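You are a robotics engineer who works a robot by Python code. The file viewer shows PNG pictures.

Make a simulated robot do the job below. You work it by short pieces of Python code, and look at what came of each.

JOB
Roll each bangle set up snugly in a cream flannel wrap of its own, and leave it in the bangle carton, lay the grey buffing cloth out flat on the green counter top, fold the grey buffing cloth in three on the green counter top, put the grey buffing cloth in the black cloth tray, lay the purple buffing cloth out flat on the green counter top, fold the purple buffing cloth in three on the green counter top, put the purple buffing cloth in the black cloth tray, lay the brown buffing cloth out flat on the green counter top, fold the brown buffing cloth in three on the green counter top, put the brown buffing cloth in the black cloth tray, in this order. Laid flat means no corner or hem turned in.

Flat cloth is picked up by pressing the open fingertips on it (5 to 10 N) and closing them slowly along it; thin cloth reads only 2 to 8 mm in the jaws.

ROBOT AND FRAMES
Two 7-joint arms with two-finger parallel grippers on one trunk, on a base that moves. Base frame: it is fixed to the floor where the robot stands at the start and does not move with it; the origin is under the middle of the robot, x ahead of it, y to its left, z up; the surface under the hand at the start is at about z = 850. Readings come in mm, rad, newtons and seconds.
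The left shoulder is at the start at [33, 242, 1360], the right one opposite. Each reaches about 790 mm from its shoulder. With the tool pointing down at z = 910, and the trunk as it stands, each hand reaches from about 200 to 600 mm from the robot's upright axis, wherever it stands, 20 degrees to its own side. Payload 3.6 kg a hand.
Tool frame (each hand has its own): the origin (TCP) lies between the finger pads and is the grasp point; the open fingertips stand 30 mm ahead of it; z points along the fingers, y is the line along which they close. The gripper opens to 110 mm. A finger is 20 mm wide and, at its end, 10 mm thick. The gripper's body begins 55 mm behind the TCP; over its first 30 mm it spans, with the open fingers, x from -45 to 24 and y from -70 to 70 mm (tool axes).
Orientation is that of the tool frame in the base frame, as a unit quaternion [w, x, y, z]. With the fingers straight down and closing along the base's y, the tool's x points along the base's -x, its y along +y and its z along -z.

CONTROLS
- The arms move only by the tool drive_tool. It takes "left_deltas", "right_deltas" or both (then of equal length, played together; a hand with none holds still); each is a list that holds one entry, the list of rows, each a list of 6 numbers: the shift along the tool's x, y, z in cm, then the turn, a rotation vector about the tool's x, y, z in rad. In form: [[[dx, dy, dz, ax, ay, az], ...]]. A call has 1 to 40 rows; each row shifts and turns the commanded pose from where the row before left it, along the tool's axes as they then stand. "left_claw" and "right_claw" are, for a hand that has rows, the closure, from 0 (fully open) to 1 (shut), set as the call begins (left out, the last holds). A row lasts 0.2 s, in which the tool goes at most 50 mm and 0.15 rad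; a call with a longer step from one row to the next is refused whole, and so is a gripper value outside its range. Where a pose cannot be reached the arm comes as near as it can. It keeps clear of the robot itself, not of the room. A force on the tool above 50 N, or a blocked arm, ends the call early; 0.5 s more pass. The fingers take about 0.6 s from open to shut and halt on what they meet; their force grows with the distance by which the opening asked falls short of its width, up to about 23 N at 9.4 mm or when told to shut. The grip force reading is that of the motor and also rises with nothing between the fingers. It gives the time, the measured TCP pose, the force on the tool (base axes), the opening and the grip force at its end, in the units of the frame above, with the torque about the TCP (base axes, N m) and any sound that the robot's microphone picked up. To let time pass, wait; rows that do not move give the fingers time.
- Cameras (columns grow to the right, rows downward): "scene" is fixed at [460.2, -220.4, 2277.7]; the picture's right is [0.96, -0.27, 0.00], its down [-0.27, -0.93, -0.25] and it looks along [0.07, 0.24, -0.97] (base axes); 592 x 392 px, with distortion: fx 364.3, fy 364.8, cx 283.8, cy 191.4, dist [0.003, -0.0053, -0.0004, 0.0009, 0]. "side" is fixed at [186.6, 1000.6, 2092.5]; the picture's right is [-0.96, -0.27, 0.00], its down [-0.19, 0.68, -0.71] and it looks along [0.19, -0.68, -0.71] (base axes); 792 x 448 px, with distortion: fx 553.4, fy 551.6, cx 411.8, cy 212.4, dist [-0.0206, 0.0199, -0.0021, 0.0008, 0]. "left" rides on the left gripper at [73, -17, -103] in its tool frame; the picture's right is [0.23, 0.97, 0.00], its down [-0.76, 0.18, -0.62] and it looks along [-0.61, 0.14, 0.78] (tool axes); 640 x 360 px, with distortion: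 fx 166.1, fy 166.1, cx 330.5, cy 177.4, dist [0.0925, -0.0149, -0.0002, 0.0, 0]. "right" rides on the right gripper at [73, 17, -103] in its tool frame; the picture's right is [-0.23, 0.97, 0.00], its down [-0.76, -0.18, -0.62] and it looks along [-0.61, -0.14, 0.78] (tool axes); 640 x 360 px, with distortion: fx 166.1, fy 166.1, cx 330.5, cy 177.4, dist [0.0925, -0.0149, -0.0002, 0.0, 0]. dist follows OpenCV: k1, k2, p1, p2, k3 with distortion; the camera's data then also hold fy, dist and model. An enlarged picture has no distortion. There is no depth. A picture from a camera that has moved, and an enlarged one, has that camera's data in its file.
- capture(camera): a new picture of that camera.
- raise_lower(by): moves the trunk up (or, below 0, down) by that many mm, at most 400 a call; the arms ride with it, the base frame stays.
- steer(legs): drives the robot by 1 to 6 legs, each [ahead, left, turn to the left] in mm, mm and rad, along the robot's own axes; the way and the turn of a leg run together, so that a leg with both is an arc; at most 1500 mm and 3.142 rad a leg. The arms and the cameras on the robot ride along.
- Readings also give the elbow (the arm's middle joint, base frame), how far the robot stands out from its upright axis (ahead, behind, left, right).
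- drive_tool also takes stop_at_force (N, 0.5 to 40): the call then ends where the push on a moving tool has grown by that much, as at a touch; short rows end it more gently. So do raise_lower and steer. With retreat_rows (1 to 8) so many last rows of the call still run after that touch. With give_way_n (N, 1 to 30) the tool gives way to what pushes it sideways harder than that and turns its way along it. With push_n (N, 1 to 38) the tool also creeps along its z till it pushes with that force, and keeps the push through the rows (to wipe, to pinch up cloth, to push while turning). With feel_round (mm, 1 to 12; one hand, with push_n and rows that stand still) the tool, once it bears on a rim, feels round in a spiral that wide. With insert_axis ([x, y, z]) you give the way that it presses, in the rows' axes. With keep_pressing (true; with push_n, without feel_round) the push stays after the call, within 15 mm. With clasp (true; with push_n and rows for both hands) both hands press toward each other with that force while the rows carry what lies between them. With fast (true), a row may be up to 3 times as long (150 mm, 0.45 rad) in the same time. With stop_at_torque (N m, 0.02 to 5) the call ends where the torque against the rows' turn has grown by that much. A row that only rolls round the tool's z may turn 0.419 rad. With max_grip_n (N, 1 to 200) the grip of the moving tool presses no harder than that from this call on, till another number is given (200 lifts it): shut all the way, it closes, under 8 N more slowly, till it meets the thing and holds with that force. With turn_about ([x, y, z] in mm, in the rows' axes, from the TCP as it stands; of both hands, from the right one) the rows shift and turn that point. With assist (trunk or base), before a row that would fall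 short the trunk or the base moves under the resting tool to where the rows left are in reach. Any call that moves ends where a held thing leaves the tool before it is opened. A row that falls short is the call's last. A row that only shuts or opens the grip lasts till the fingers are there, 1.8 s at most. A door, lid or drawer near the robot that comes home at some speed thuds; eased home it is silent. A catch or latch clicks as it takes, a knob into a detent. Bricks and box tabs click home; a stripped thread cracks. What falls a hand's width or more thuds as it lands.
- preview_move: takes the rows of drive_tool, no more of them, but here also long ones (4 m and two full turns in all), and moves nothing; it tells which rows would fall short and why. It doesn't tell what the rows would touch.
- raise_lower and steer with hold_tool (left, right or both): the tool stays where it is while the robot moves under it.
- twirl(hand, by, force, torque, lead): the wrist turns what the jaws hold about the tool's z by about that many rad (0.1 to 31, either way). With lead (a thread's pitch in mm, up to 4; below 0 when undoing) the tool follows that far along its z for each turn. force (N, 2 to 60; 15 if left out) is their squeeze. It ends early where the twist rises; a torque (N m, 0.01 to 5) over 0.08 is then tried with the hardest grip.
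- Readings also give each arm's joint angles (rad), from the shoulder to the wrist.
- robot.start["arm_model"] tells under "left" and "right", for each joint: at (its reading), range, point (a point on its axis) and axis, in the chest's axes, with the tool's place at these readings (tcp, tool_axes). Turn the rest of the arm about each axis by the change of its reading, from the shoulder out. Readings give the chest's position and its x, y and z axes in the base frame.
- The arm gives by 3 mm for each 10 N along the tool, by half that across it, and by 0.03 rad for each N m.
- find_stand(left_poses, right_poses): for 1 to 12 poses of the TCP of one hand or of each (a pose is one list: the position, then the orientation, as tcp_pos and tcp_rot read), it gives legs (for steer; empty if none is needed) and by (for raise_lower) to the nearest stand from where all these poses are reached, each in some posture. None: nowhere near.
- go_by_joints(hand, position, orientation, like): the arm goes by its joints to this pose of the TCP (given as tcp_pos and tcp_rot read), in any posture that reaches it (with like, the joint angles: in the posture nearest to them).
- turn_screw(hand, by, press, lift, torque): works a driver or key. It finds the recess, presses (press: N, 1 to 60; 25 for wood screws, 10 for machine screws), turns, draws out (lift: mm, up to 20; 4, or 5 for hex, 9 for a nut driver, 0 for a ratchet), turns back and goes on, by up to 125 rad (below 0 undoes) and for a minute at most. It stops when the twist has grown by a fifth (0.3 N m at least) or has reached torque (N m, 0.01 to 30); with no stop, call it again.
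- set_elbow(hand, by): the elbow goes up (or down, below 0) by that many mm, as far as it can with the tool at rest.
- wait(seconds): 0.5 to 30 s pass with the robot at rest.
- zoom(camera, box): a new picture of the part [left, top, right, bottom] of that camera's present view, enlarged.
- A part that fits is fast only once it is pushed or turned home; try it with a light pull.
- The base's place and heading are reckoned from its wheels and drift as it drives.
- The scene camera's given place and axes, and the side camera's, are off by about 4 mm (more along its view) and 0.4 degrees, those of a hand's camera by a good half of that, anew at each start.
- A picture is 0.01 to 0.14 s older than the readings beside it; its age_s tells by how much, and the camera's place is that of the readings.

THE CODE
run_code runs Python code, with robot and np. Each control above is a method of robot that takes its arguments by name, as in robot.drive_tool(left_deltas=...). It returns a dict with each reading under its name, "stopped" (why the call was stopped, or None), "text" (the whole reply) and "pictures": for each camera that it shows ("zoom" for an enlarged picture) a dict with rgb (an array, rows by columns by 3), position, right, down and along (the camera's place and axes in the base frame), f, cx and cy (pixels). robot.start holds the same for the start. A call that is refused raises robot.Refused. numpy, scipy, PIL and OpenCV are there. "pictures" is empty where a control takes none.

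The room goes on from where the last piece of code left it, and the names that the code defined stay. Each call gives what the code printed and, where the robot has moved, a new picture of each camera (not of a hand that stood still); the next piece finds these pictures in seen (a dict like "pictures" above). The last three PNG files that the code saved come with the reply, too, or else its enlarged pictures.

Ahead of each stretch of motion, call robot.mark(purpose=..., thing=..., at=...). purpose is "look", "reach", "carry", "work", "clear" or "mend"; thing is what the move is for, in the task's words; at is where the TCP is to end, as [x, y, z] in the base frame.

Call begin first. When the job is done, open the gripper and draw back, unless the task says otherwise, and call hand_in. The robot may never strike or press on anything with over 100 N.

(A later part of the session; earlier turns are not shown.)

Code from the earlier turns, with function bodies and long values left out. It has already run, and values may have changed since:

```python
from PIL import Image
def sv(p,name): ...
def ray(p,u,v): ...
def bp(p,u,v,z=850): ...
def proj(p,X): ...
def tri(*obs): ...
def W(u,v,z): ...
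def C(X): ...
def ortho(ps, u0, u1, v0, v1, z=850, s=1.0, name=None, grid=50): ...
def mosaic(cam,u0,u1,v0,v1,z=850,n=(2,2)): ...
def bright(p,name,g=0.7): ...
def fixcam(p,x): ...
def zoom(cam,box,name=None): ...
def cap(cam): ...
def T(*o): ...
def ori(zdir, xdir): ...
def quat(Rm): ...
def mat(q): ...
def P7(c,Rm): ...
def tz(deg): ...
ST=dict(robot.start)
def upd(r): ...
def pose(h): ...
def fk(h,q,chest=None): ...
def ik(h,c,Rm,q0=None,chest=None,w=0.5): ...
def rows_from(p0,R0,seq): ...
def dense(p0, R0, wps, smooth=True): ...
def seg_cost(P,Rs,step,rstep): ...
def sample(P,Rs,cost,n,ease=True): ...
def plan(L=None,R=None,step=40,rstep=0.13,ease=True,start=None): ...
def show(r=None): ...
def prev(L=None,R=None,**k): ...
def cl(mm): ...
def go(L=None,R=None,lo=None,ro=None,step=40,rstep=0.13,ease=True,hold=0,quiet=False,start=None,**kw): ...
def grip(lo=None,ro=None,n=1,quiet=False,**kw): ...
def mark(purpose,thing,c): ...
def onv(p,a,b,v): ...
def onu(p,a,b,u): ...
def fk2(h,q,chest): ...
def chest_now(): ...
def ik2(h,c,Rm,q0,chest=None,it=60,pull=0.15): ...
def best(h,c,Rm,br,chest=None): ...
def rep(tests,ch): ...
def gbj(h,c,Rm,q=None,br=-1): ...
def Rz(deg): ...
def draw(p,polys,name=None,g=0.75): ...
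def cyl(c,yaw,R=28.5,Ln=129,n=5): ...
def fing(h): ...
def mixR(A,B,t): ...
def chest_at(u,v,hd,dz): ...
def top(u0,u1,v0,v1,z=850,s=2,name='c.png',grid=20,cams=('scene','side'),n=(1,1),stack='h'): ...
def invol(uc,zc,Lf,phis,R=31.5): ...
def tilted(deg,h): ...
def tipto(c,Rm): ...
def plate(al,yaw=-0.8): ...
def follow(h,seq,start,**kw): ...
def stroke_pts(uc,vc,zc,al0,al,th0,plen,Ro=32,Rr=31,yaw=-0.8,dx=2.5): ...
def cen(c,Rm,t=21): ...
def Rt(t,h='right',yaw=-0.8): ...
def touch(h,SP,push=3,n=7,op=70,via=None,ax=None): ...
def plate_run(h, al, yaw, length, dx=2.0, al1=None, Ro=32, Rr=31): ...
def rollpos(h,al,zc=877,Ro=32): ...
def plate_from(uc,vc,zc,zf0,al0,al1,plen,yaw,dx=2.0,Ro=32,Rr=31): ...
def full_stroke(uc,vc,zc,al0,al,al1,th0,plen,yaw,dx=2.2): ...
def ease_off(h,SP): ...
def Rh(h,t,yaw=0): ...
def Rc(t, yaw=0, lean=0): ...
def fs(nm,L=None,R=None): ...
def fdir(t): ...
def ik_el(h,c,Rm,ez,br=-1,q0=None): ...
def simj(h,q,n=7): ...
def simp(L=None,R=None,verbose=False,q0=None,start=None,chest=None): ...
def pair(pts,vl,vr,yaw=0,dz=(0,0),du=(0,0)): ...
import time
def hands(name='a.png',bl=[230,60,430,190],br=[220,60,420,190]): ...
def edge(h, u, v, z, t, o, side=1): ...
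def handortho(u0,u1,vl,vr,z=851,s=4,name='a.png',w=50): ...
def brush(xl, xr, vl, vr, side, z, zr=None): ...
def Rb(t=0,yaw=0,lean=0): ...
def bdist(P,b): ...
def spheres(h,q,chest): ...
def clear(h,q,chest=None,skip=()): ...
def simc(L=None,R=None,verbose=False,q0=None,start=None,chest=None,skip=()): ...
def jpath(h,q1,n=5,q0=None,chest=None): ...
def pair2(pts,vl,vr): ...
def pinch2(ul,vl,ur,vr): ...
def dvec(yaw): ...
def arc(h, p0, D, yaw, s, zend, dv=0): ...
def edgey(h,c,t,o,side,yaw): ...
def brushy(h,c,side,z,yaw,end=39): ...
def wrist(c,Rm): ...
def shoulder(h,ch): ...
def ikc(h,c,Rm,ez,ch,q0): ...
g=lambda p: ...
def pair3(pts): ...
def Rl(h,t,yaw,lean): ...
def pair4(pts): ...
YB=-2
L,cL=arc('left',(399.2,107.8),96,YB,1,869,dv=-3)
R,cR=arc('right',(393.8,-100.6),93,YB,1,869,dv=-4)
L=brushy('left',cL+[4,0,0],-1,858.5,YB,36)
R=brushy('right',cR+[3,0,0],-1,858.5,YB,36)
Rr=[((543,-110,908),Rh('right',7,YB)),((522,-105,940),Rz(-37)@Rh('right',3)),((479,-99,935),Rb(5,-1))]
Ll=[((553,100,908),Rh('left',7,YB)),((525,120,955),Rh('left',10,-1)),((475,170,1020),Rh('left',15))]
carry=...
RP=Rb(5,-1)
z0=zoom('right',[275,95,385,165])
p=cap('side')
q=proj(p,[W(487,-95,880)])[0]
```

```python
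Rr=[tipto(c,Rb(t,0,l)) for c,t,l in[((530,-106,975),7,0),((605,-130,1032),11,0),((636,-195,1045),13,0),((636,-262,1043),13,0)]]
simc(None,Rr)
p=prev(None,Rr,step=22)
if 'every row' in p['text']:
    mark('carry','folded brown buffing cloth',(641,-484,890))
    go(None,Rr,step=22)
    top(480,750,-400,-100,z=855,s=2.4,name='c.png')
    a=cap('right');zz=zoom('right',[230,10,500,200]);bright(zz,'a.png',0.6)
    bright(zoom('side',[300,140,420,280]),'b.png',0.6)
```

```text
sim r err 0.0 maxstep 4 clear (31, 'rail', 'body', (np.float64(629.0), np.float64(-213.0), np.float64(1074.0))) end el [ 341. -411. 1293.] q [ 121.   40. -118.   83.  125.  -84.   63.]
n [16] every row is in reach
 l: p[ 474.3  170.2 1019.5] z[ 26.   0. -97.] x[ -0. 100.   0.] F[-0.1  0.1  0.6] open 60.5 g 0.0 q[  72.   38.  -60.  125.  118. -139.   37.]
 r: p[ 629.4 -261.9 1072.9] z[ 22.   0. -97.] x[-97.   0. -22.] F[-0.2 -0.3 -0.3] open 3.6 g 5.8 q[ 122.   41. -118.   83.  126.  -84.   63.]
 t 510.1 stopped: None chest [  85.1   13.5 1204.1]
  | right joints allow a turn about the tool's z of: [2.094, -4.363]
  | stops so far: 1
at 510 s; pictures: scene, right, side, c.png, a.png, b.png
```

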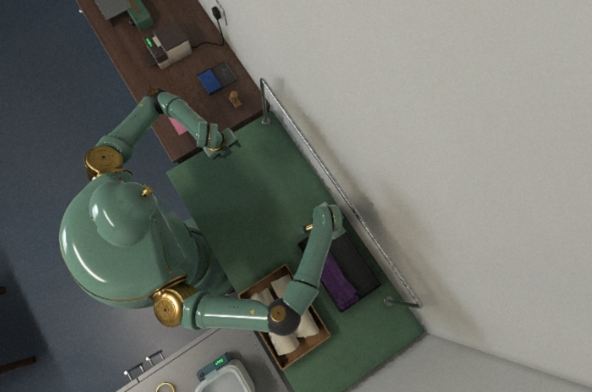

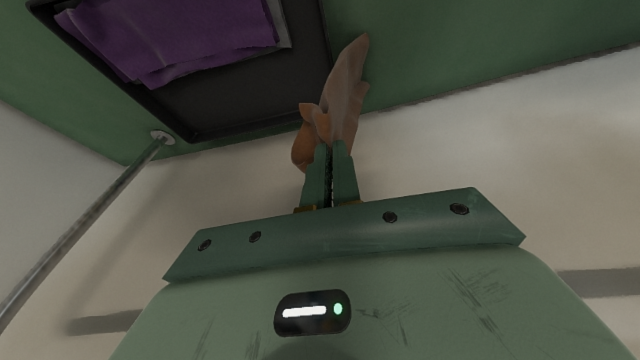

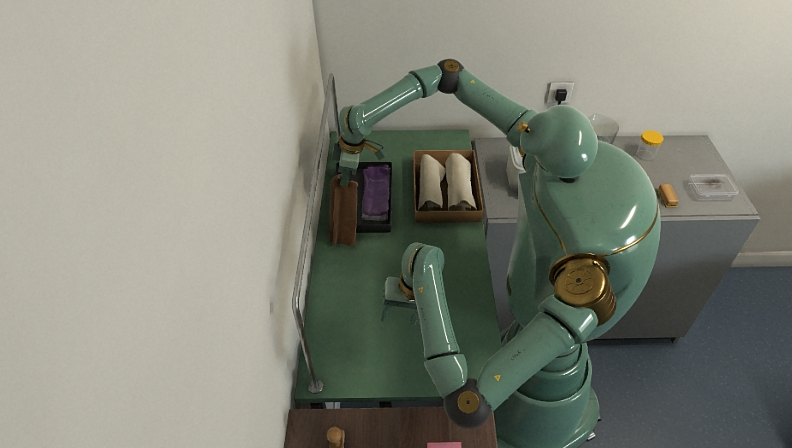

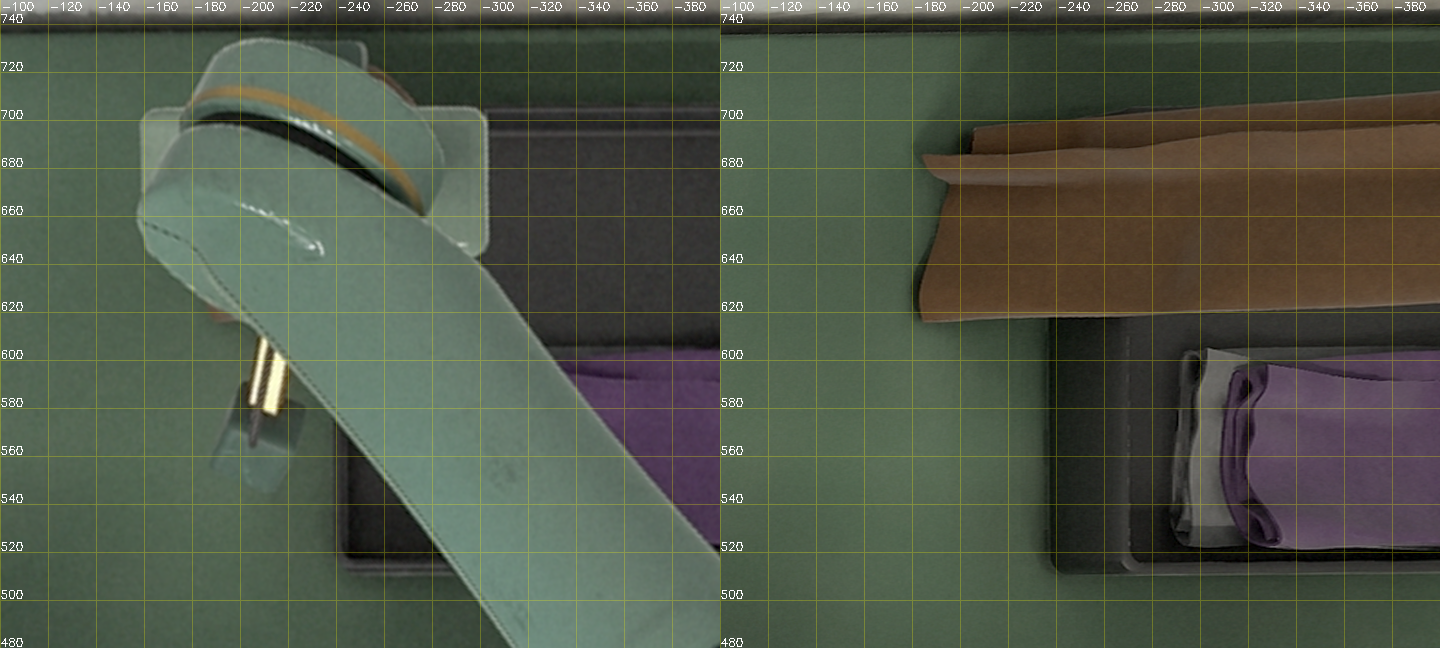

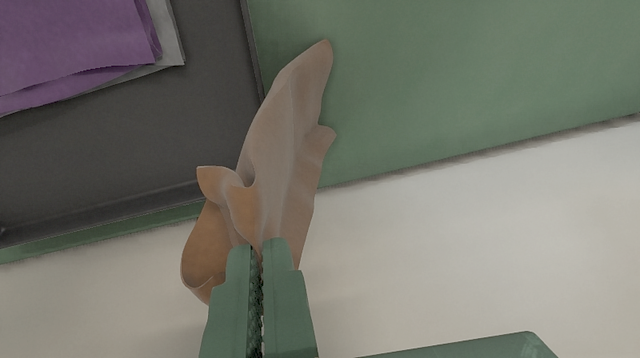

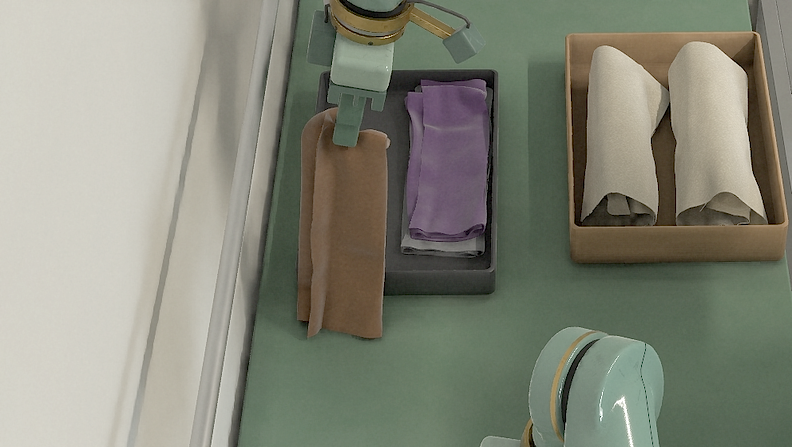

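```python
Rr=[tipto(c,Rb(t,0,l)) for c,t,l in[((631,-305,1047),12.5,0),((631,-345,1040),12.5,1),((632,-372,1016),12,2)]]
simc(None,Rr)
mark('carry','folded brown buffing cloth',(641,-484,890))
go(None,Rr,step=16)
top(480,750,-560,-200,z=858,s=2.2,name='c.png')
a=cap('right');zz=zoom('right',[170,0,470,200]);bright(zz,'a.png',0.6)
bright(zoom('side',[310,140,410,250]),'b.png',0.6)
```

```text
sim r err 0.0 maxstep 3 clear (32, 'rail', 'body', (np.float64(627.0), np.float64(-286.0), np.float64(1075.0))) end el [ 313. -453. 1267.] q [ 118.   50. -118.   78.  123.  -85.   49.]
 l: p[ 474.6  170.2 1019.4] z[ 26.   0. -97.] x[ -0. 100.   0.] F[-0.2  0.1  0.7] open 60.5 g 0.2 q[  72.   38.  -60.  125.  118. -139.   37.]
 r: p[ 626.3 -371.5 1044.8] z[ 21.  -3. -98.] x[-98.  -1. -21.] F[-0.  -0.1 -0.2] open 3.6 g 6.1 q[ 117.   51. -116.   78.  123.  -85.   50.]
 t 512.3 stopped: None chest [  85.1   13.2 1204.1]
  | right joints allow a turn about the tool's z of: [2.269, -4.014]
  | stops so far: 1
at 513 s; pictures: scene, right, side, c.png, a.png, b.png
```

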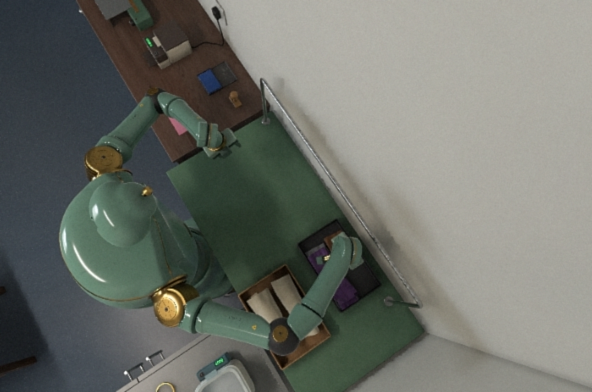

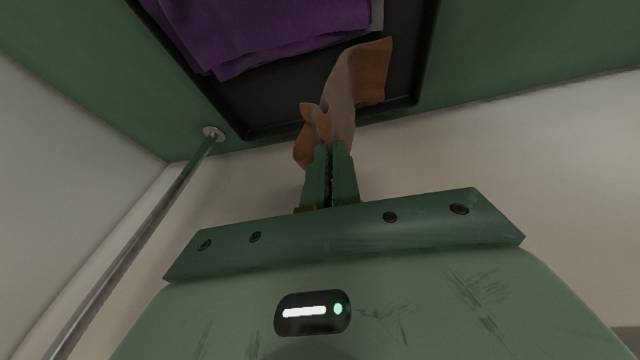

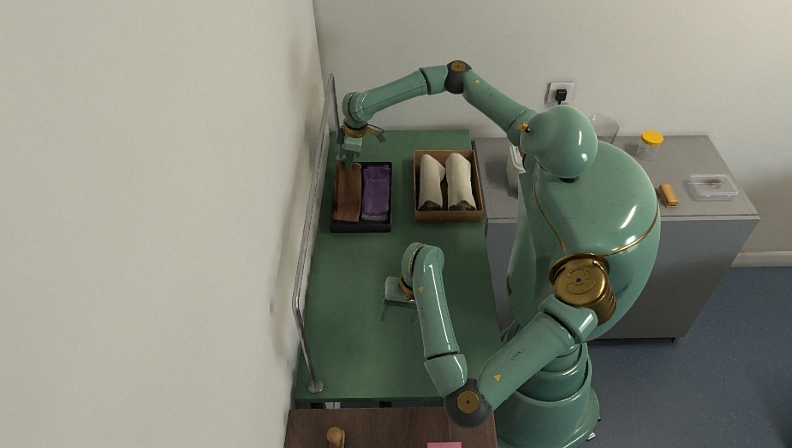

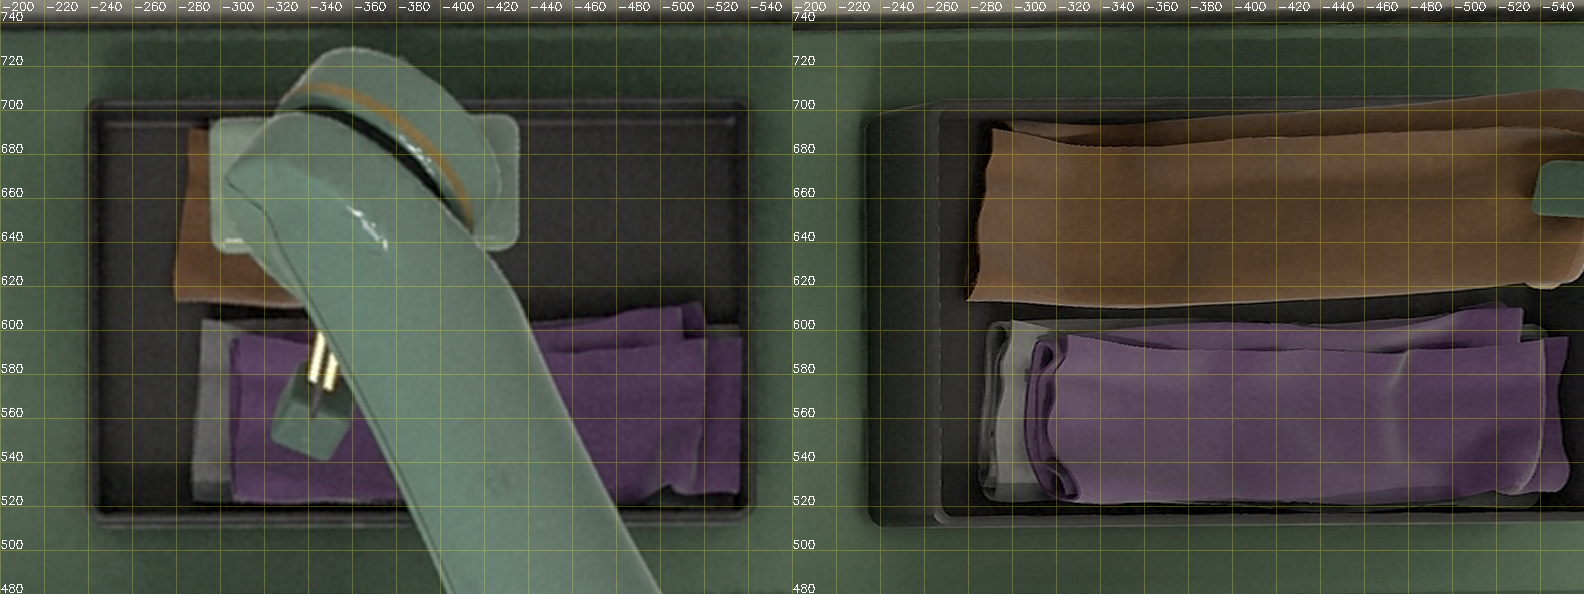

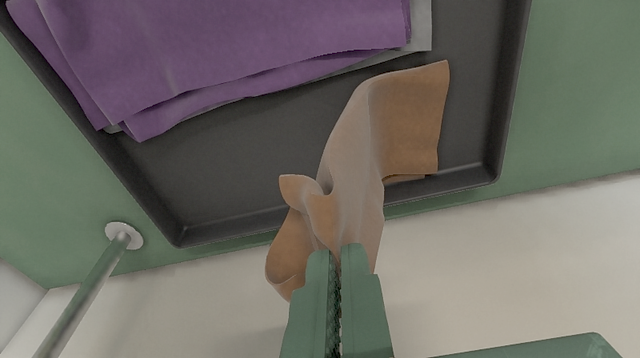

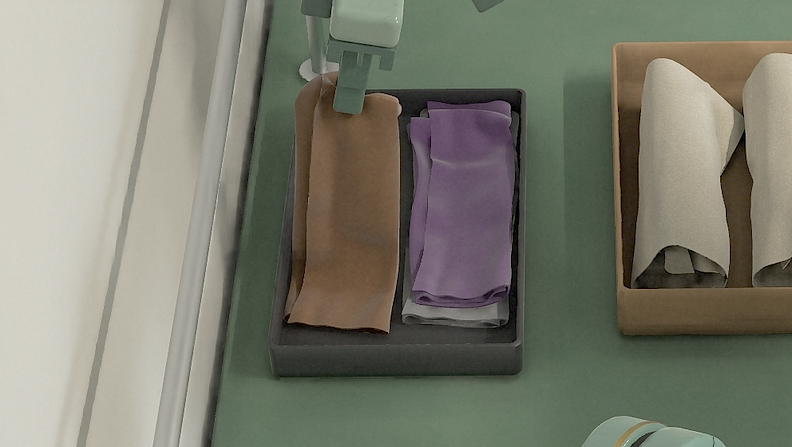

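```python
Rr=[tipto(c,Rb(t,0,l)) for c,t,l in[((637,-412,968),11,2),((642,-454,914),8,3),((645,-485,878),6,3),((645.5,-490,870),5.5,3)]]
simc(None,Rr)
p=prev(None,Rr+[tipto((645.5,-490,856),Rb(5,0,2))])
if 'every row' in p['text']:
    mark('carry','folded brown buffing cloth',(643,-490,888))
    go(None,Rr,step=16)
    top(480,750,-560,-200,z=858,s=2.2,name='c.png')
    bright(cap('right'),'a.png',0.6)
    bright(zoom('side',[320,150,410,240]),'b.png',0.6)
```

```text
sim r err 0.0 maxstep 10 clear (30, 'rail', 'wrist', (np.float64(634.0), np.float64(-430.0), np.float64(972.0))) end el [ 353. -415. 1168.] q [  92.   41. -112.   36.  128.  -78.   15.]
n [7] every row is in reach
 l: p[ 474.4  170.2 1019.5] z[ 26.   0. -97.] x[ -0. 100.   0.] F[-0.1 -0.1  0.6] open 60.5 g 0.0 q[  71.   38.  -60.  125.  118. -139.   37.]
 r: p[ 642.2 -488.5  900.4] z[ 11.  -5. -99.] x[-99.  -1. -11.] F[ 0.  -0.3 -0.1] open 3.6 g 6.0 q[  92.   42. -111.   38.  127.  -78.   16.]
 t 516.1 stopped: None chest [  84.9   13.3 1204.9]
  | right joints allow a turn about the tool's z of: [2.793, -3.316]
  | stops so far: 1
at 516 s; pictures: scene, right, side, c.png, a.png, b.png
```

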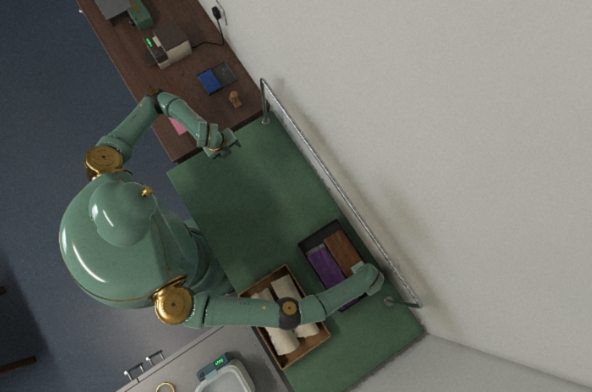

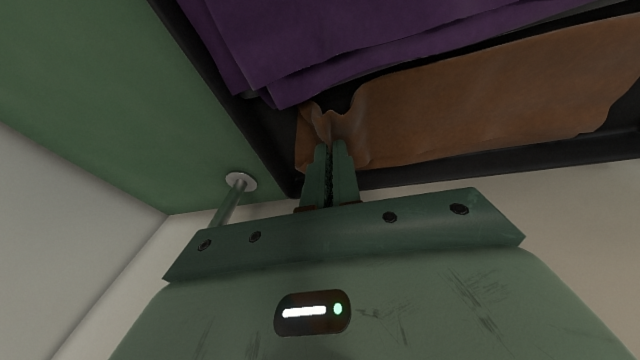

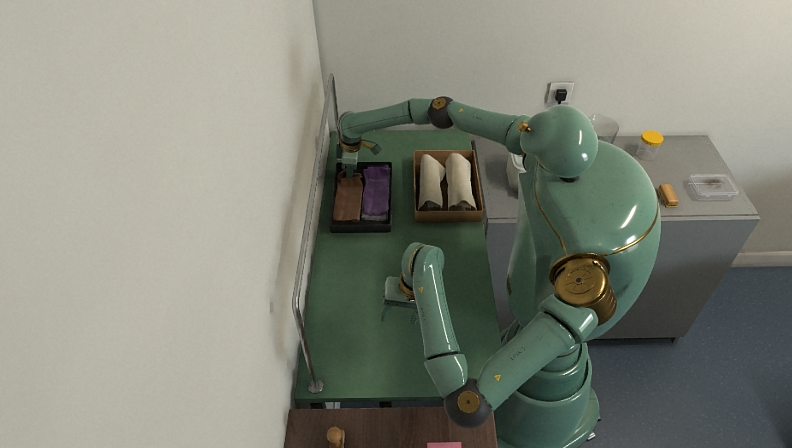

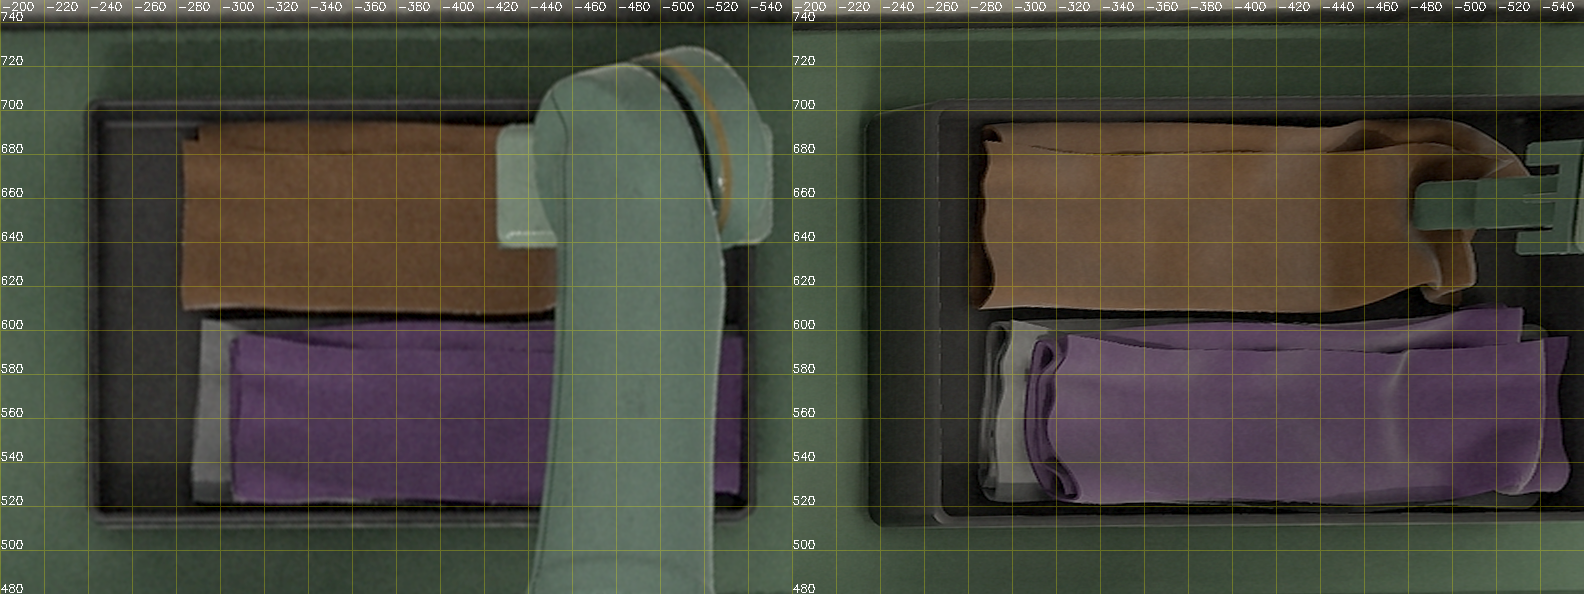

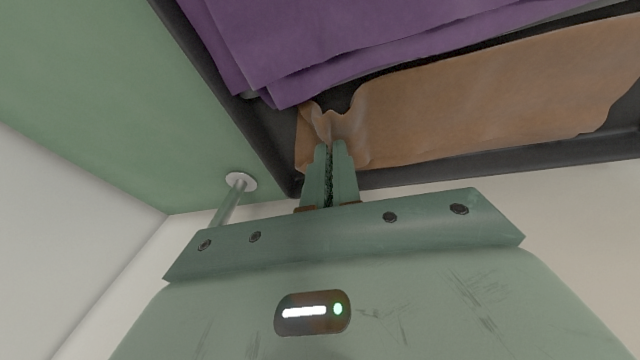

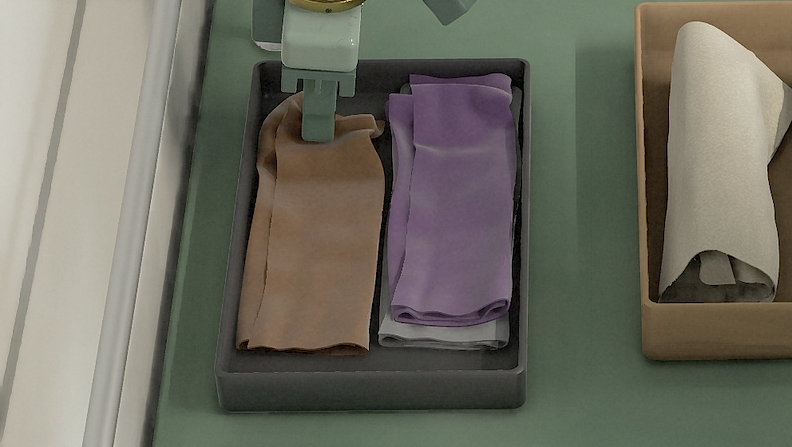

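```python
go(None,[tipto((645.5,-492,860),Rb(4.5,0,2))],step=8,hold=4,push_n=3)
mark('clear','folded brown buffing cloth',(600,-470,975))
grip(ro=38,n=3,push_n=3)
p0,R0=pose('right')
Rr=[((p0[0]-2,p0[1]+1,915),R0),((615,-478,965),Rb(7,0,3))]
simc(None,Rr)
go(None,Rr,step=20)
top(480,750,-560,-200,z=858,s=2.2,name='c.png')
bright(zoom('right',[200,10,560,220]),'a.png',0.6)
bright(zoom('side',[320,150,410,240]),'b.png',0.6)
```

```text
l: p[ 474.3  170.5 1019.4] z[ 26.   0. -97.] x[ -0. 100.   0.] F[-0.2  0.1  0.7] open 60.5 g 0.1 q[  71.   38.  -60.  125.  118. -139.   37.]
 r: p[ 643.6 -490.2  887.4] z[   7.   -4. -100.] x[-100.    0.   -7.] F[0.1 0.1 3.3] open 3.6 g 5.8 q[  89.   37. -109.   27.  130.  -81.   11.]
 t 517.4 stopped: None chest [  84.6   13.5 1204.9]
  | right joints allow a turn about the tool's z of: [2.793, -3.142]
  | stops so far: 1
 l: p[ 474.3  170.3 1019.5] z[ 26.   0. -97.] x[ -0. 100.   0.] F[-0.2  0.1  0.7] open 60.5 g 0.1 q[  71.   38.  -60.  125.  118. -139.   37.]
 r: p[ 644.  -490.2  887.9] z[   7.   -4. -100.] x[-100.    0.   -7.] F[ 0.2 -0.8  2.7] open 37.4 g 0.0 q[  89.   37. -108.   26.  131.  -81.   11.]
 t 518.4 stopped: None chest [  84.7   13.4 1204.9]
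  | right joints allow a turn about the tool's z of: [2.967, -3.142]
  | stops so far: 1
 sim r err 0.0 maxstep 11 clear (38, 'rail', 'wrist', (np.float64(625.0), np.float64(-482.0), np.float64(947.0))) end el [ 309. -464. 1216.] q [ 104.   54. -114.   61.  122.  -82.   30.]
 l: p[ 474.4  170.1 1019.5] z[ 26.   0. -97.] x[ -0. 100.   0.] F[-0.1  0.   0.6] open 60.5 g 0.1 q[  71.   38.  -60.  125.  118. -139.   37.]
 r: p[ 614.  -478.9  963.9] z[ 12.  -6. -99.] x[-99.  -1. -12.] F[ 0.1 -0.4 -0.1] open 37.7 g 0.1 q[ 103.   54. -111.   62.  121.  -83.   30.]
 t 520.0 stopped: None chest [  84.7   13.2 1204.9]
  | right joints allow a turn about the tool's z of: [2.618, -3.491]
  | stops so far: 1
at 520 s; pictures: scene, right, side, c.png, a.png, b.png
```

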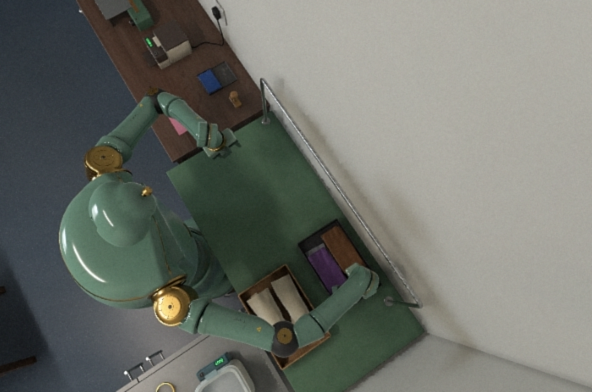

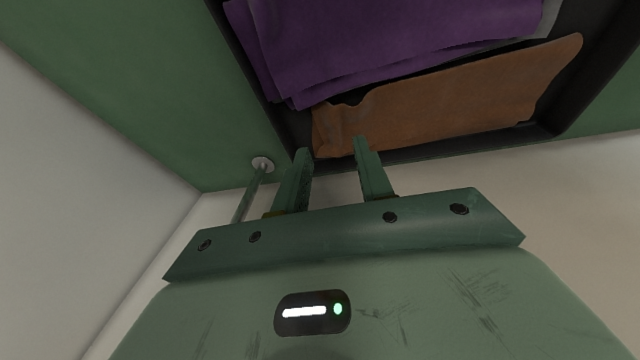

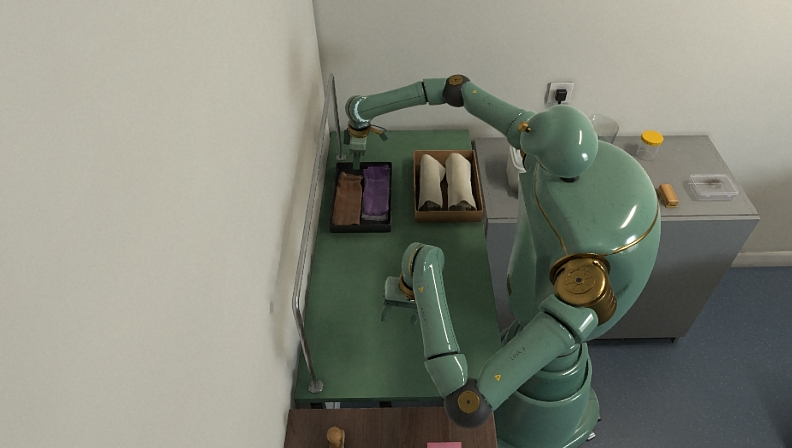

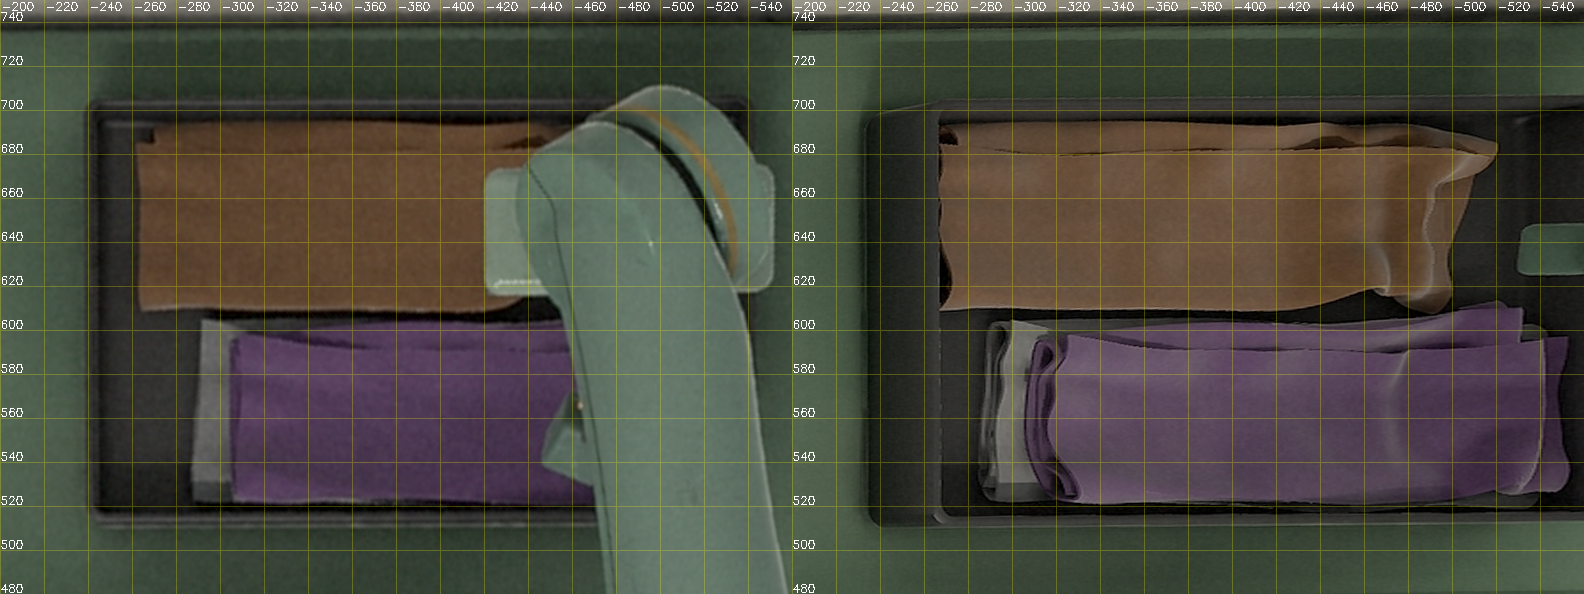

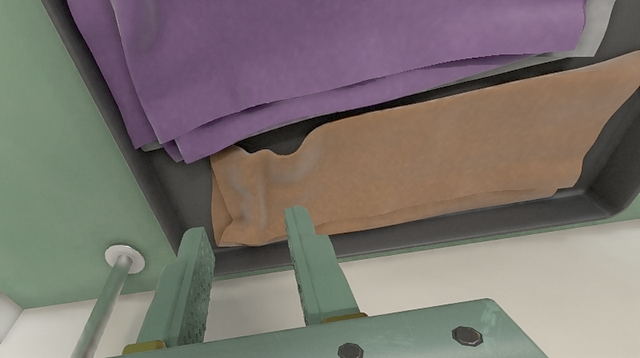

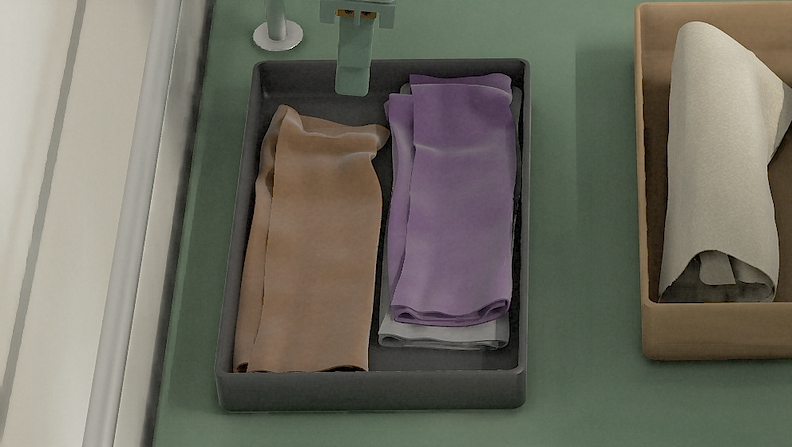

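```python
zr=zoom('right',[300,80,400,165]);bright(zr,'a.png',0.55)
zd=zoom('side',[328,165,372,195]);bright(zd,'b.png',0.55)
```

```text
at 520 s; pictures: a.png, b.png
```

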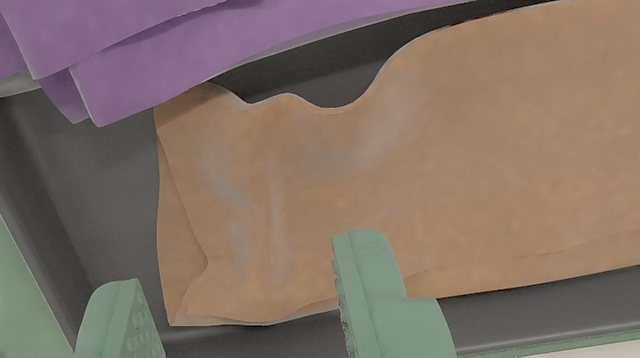

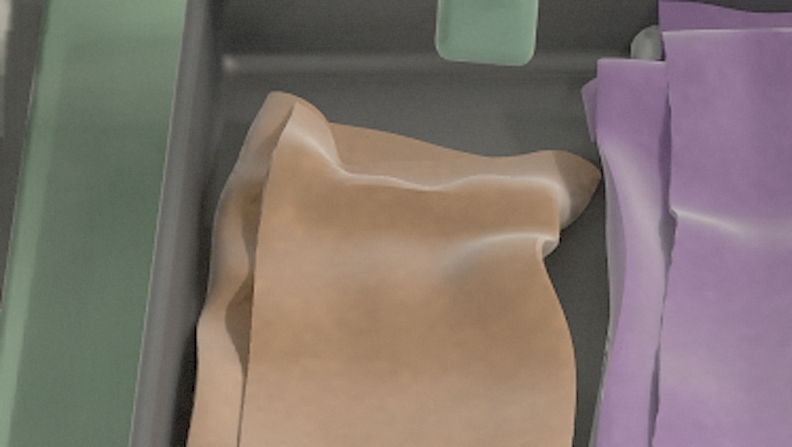

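```python
Rr=[((560,-410,1040),Rb(8,0,2)),((480,-240,1080),Rb(8,15,0)),((430,-120,1080),Rb(8,35,0))]
Ll=[((460,172,1040),Rh('left',13)),((445,172,1062),Rh('left',10)),((430,172,1080),Rh('left',8))]
simc(Ll,Rr)
p=prev(Ll,Rr,step=32)
if 'every row' in p['text']:
    mark('clear','folded brown buffing cloth',Rr[-1][0])
    go(Ll,Rr,lo=110,ro=110,step=32)
    top(200,740,-620,-200,z=880,s=1.7,name='c.png')
    bright(zoom('side',[315,135,495,245]),'b.png',0.6)
    bright(zoom('scene',[230,210,400,380]),'a.png',0.6)
```

```text
sim l err 0.0 maxstep 2 clear (171, 'rail', 'body', (np.float64(471.0), np.float64(171.0), np.float64(1024.0))) end el [ 355.  441. 1172.] q [  88.   41.  -65.  128.  140. -138.   46.]
 sim r err 0.0 maxstep 7 clear (51, 'rail', 'wrist', (np.float64(603.0), np.float64(-464.0), np.float64(980.0))) end el [ 334. -412. 1309.] q [ 124.   41. -106.  126.  128.  -89.   73.]
n [15, 15] every row is in reach
 l: p[ 429.3  172.1 1079.6] z[ 14.  -1. -99.] x[ -0. 100.  -1.] F[-0.1 -0.2  0.7] open 110.0 g 0.0 q[  88.   42.  -66.  128.  139. -137.   45.]
 r: p[ 430.2 -120.8 1081.2] z[ 11.   8. -99.] x[-81. -57. -14.] F[ 0.1 -0.4 -0.1] open 110.0 g 0.0 q[ 125.   41. -107.  126.  128.  -88.   72.]
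 t 523.5 stopped: None chest [  84.8   13.2 1205. ]
  | left joints allow a turn about the tool's z of: [4.014, -3.142]
  | right joints allow a turn about the tool's z of: [2.269, -5.061]
  | stops so far: 1
at 523 s; pictures: scene, right, left, side, c.png, b.png, a.png
```

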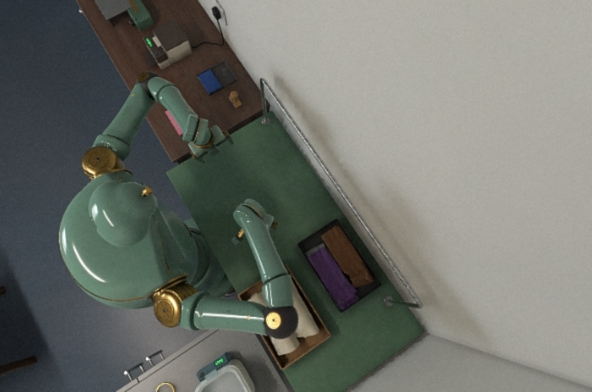

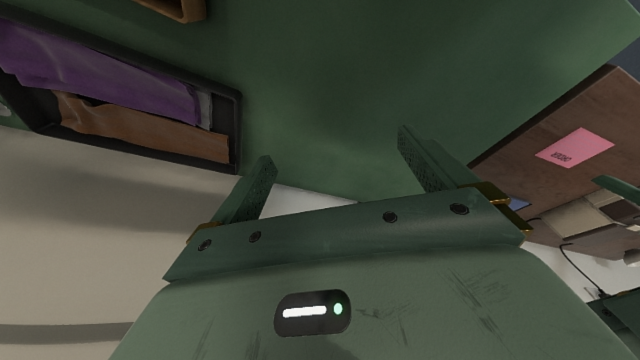

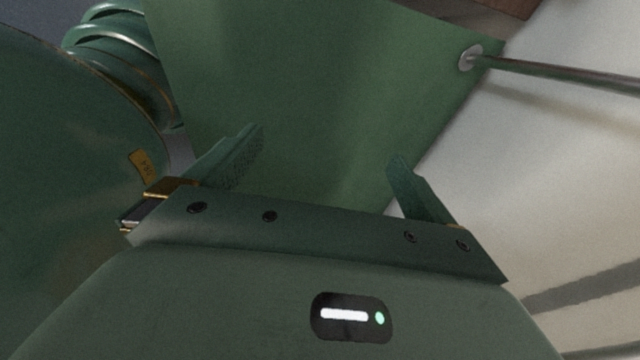

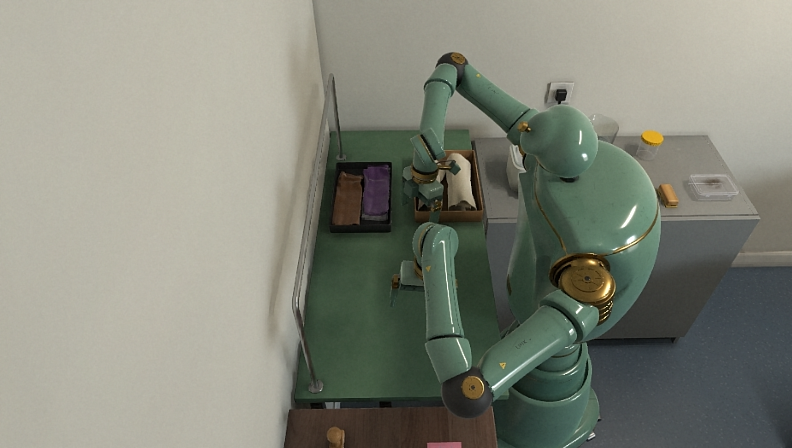

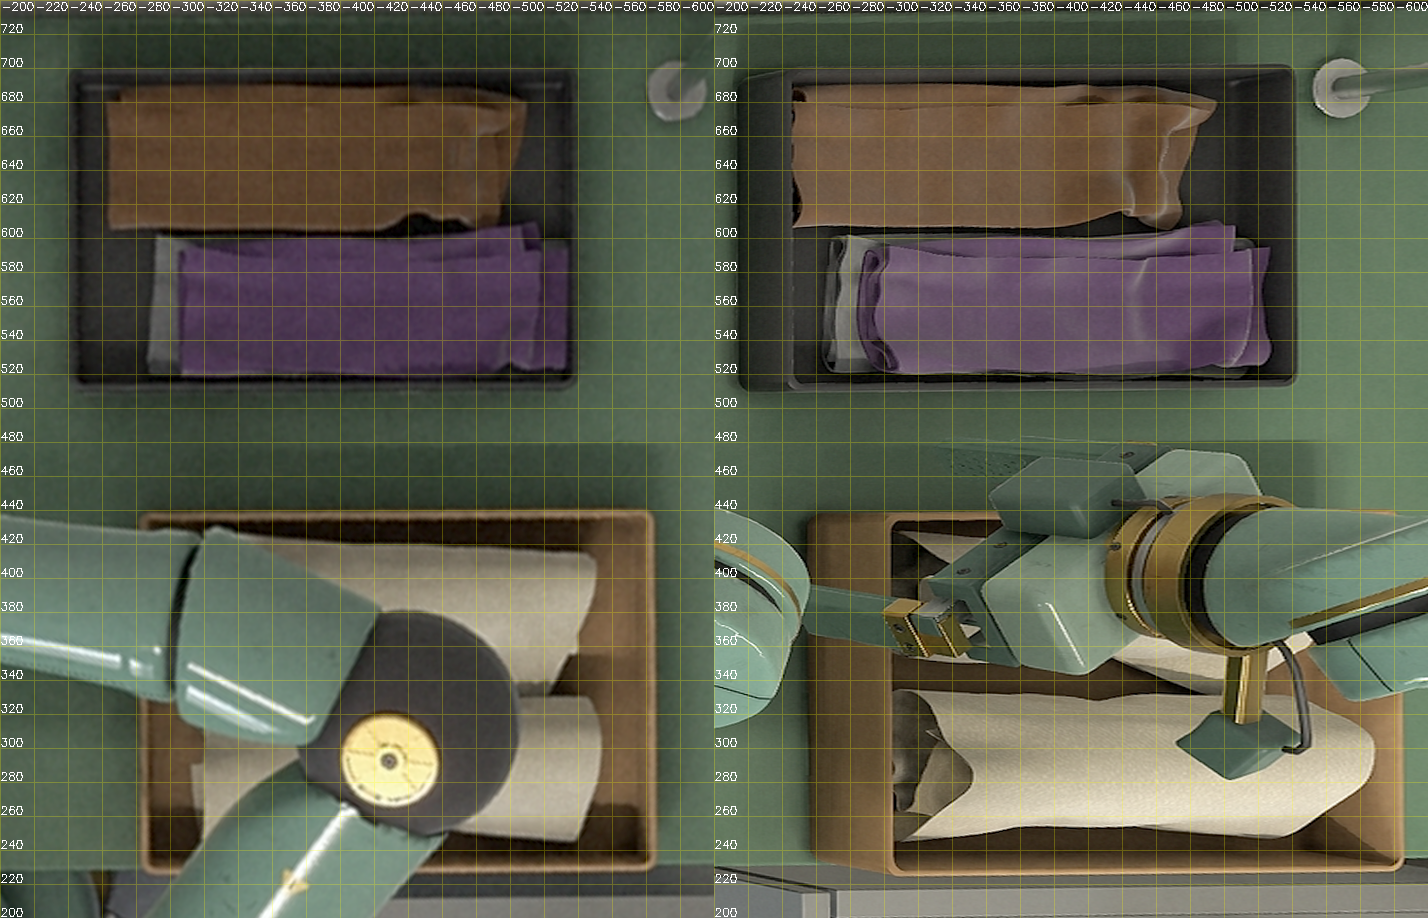

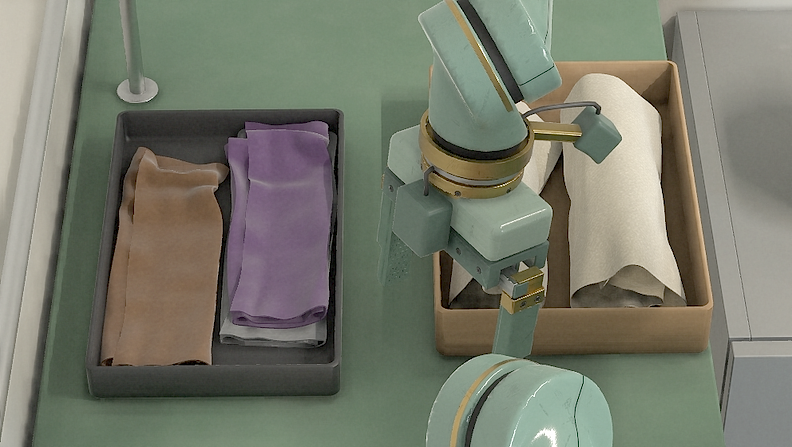

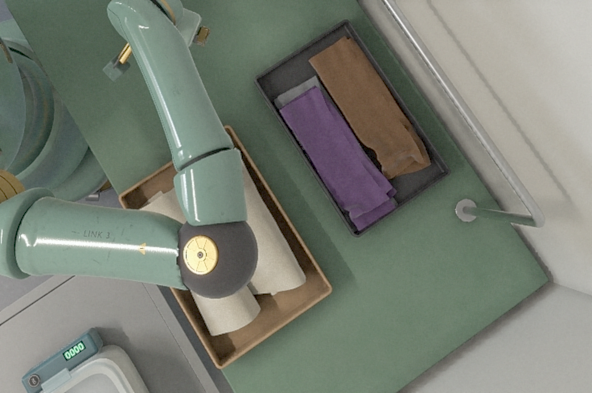

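```python
time.sleep(1.5)
s0=robot.start['pictures'];n1=cap('scene');n2=cap('side')
Image.fromarray(np.hstack([s0['scene']['rgb'],n1['rgb']])).resize((1776,588)).save('a.png')
Image.fromarray(np.vstack([s0['side']['rgb'],n2['rgb']])).save('b.png')
```

```text
at 523 s; pictures: a.png, b.png
```

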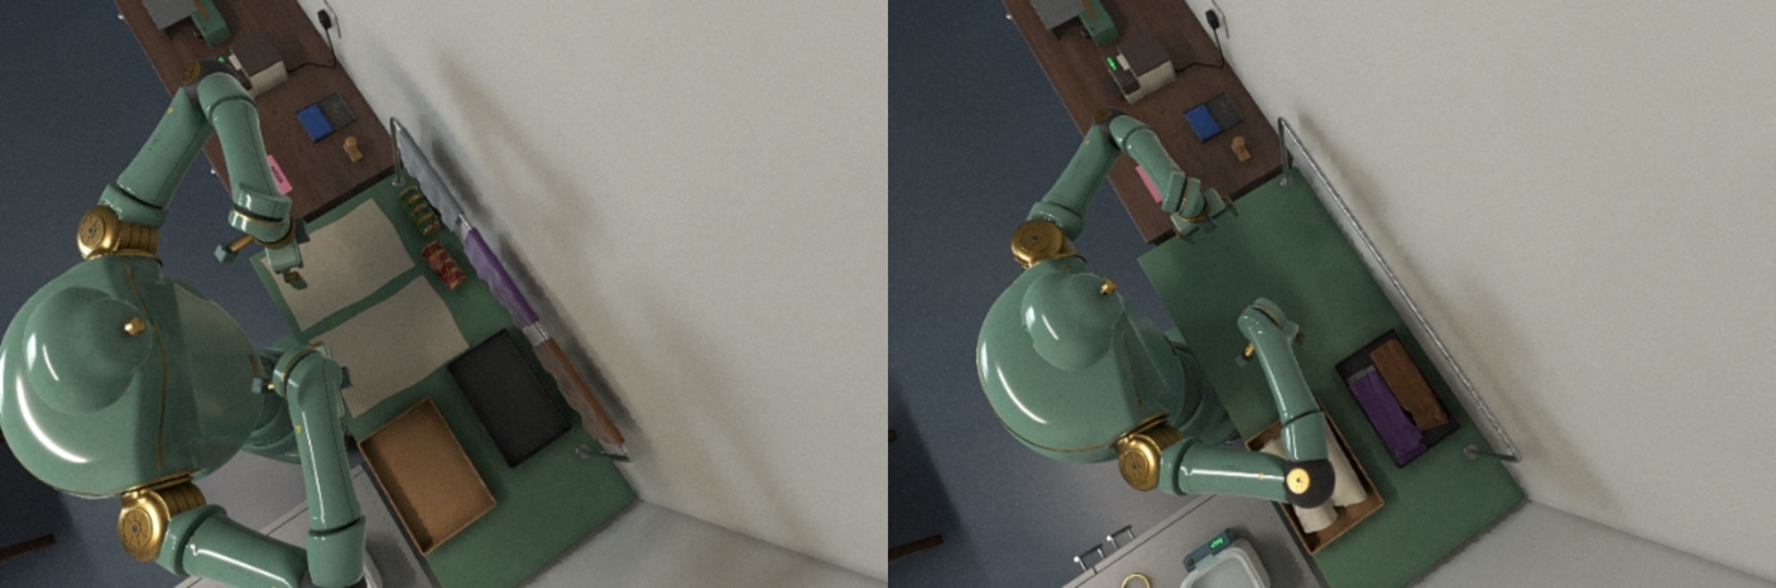

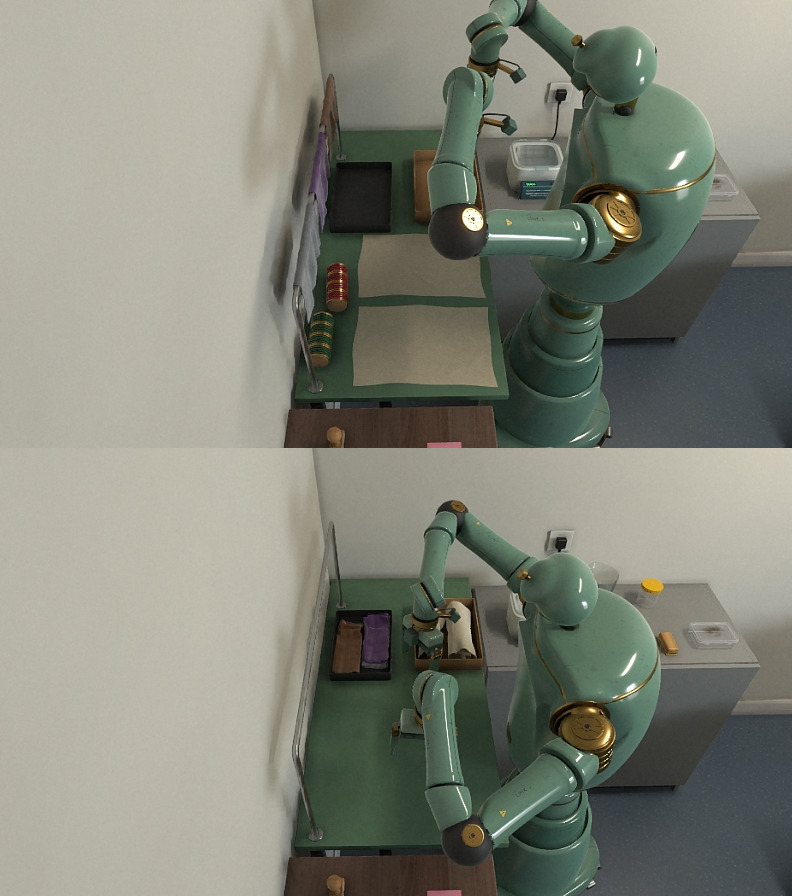

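Request:
hand_in()

```text
Handed in.
```

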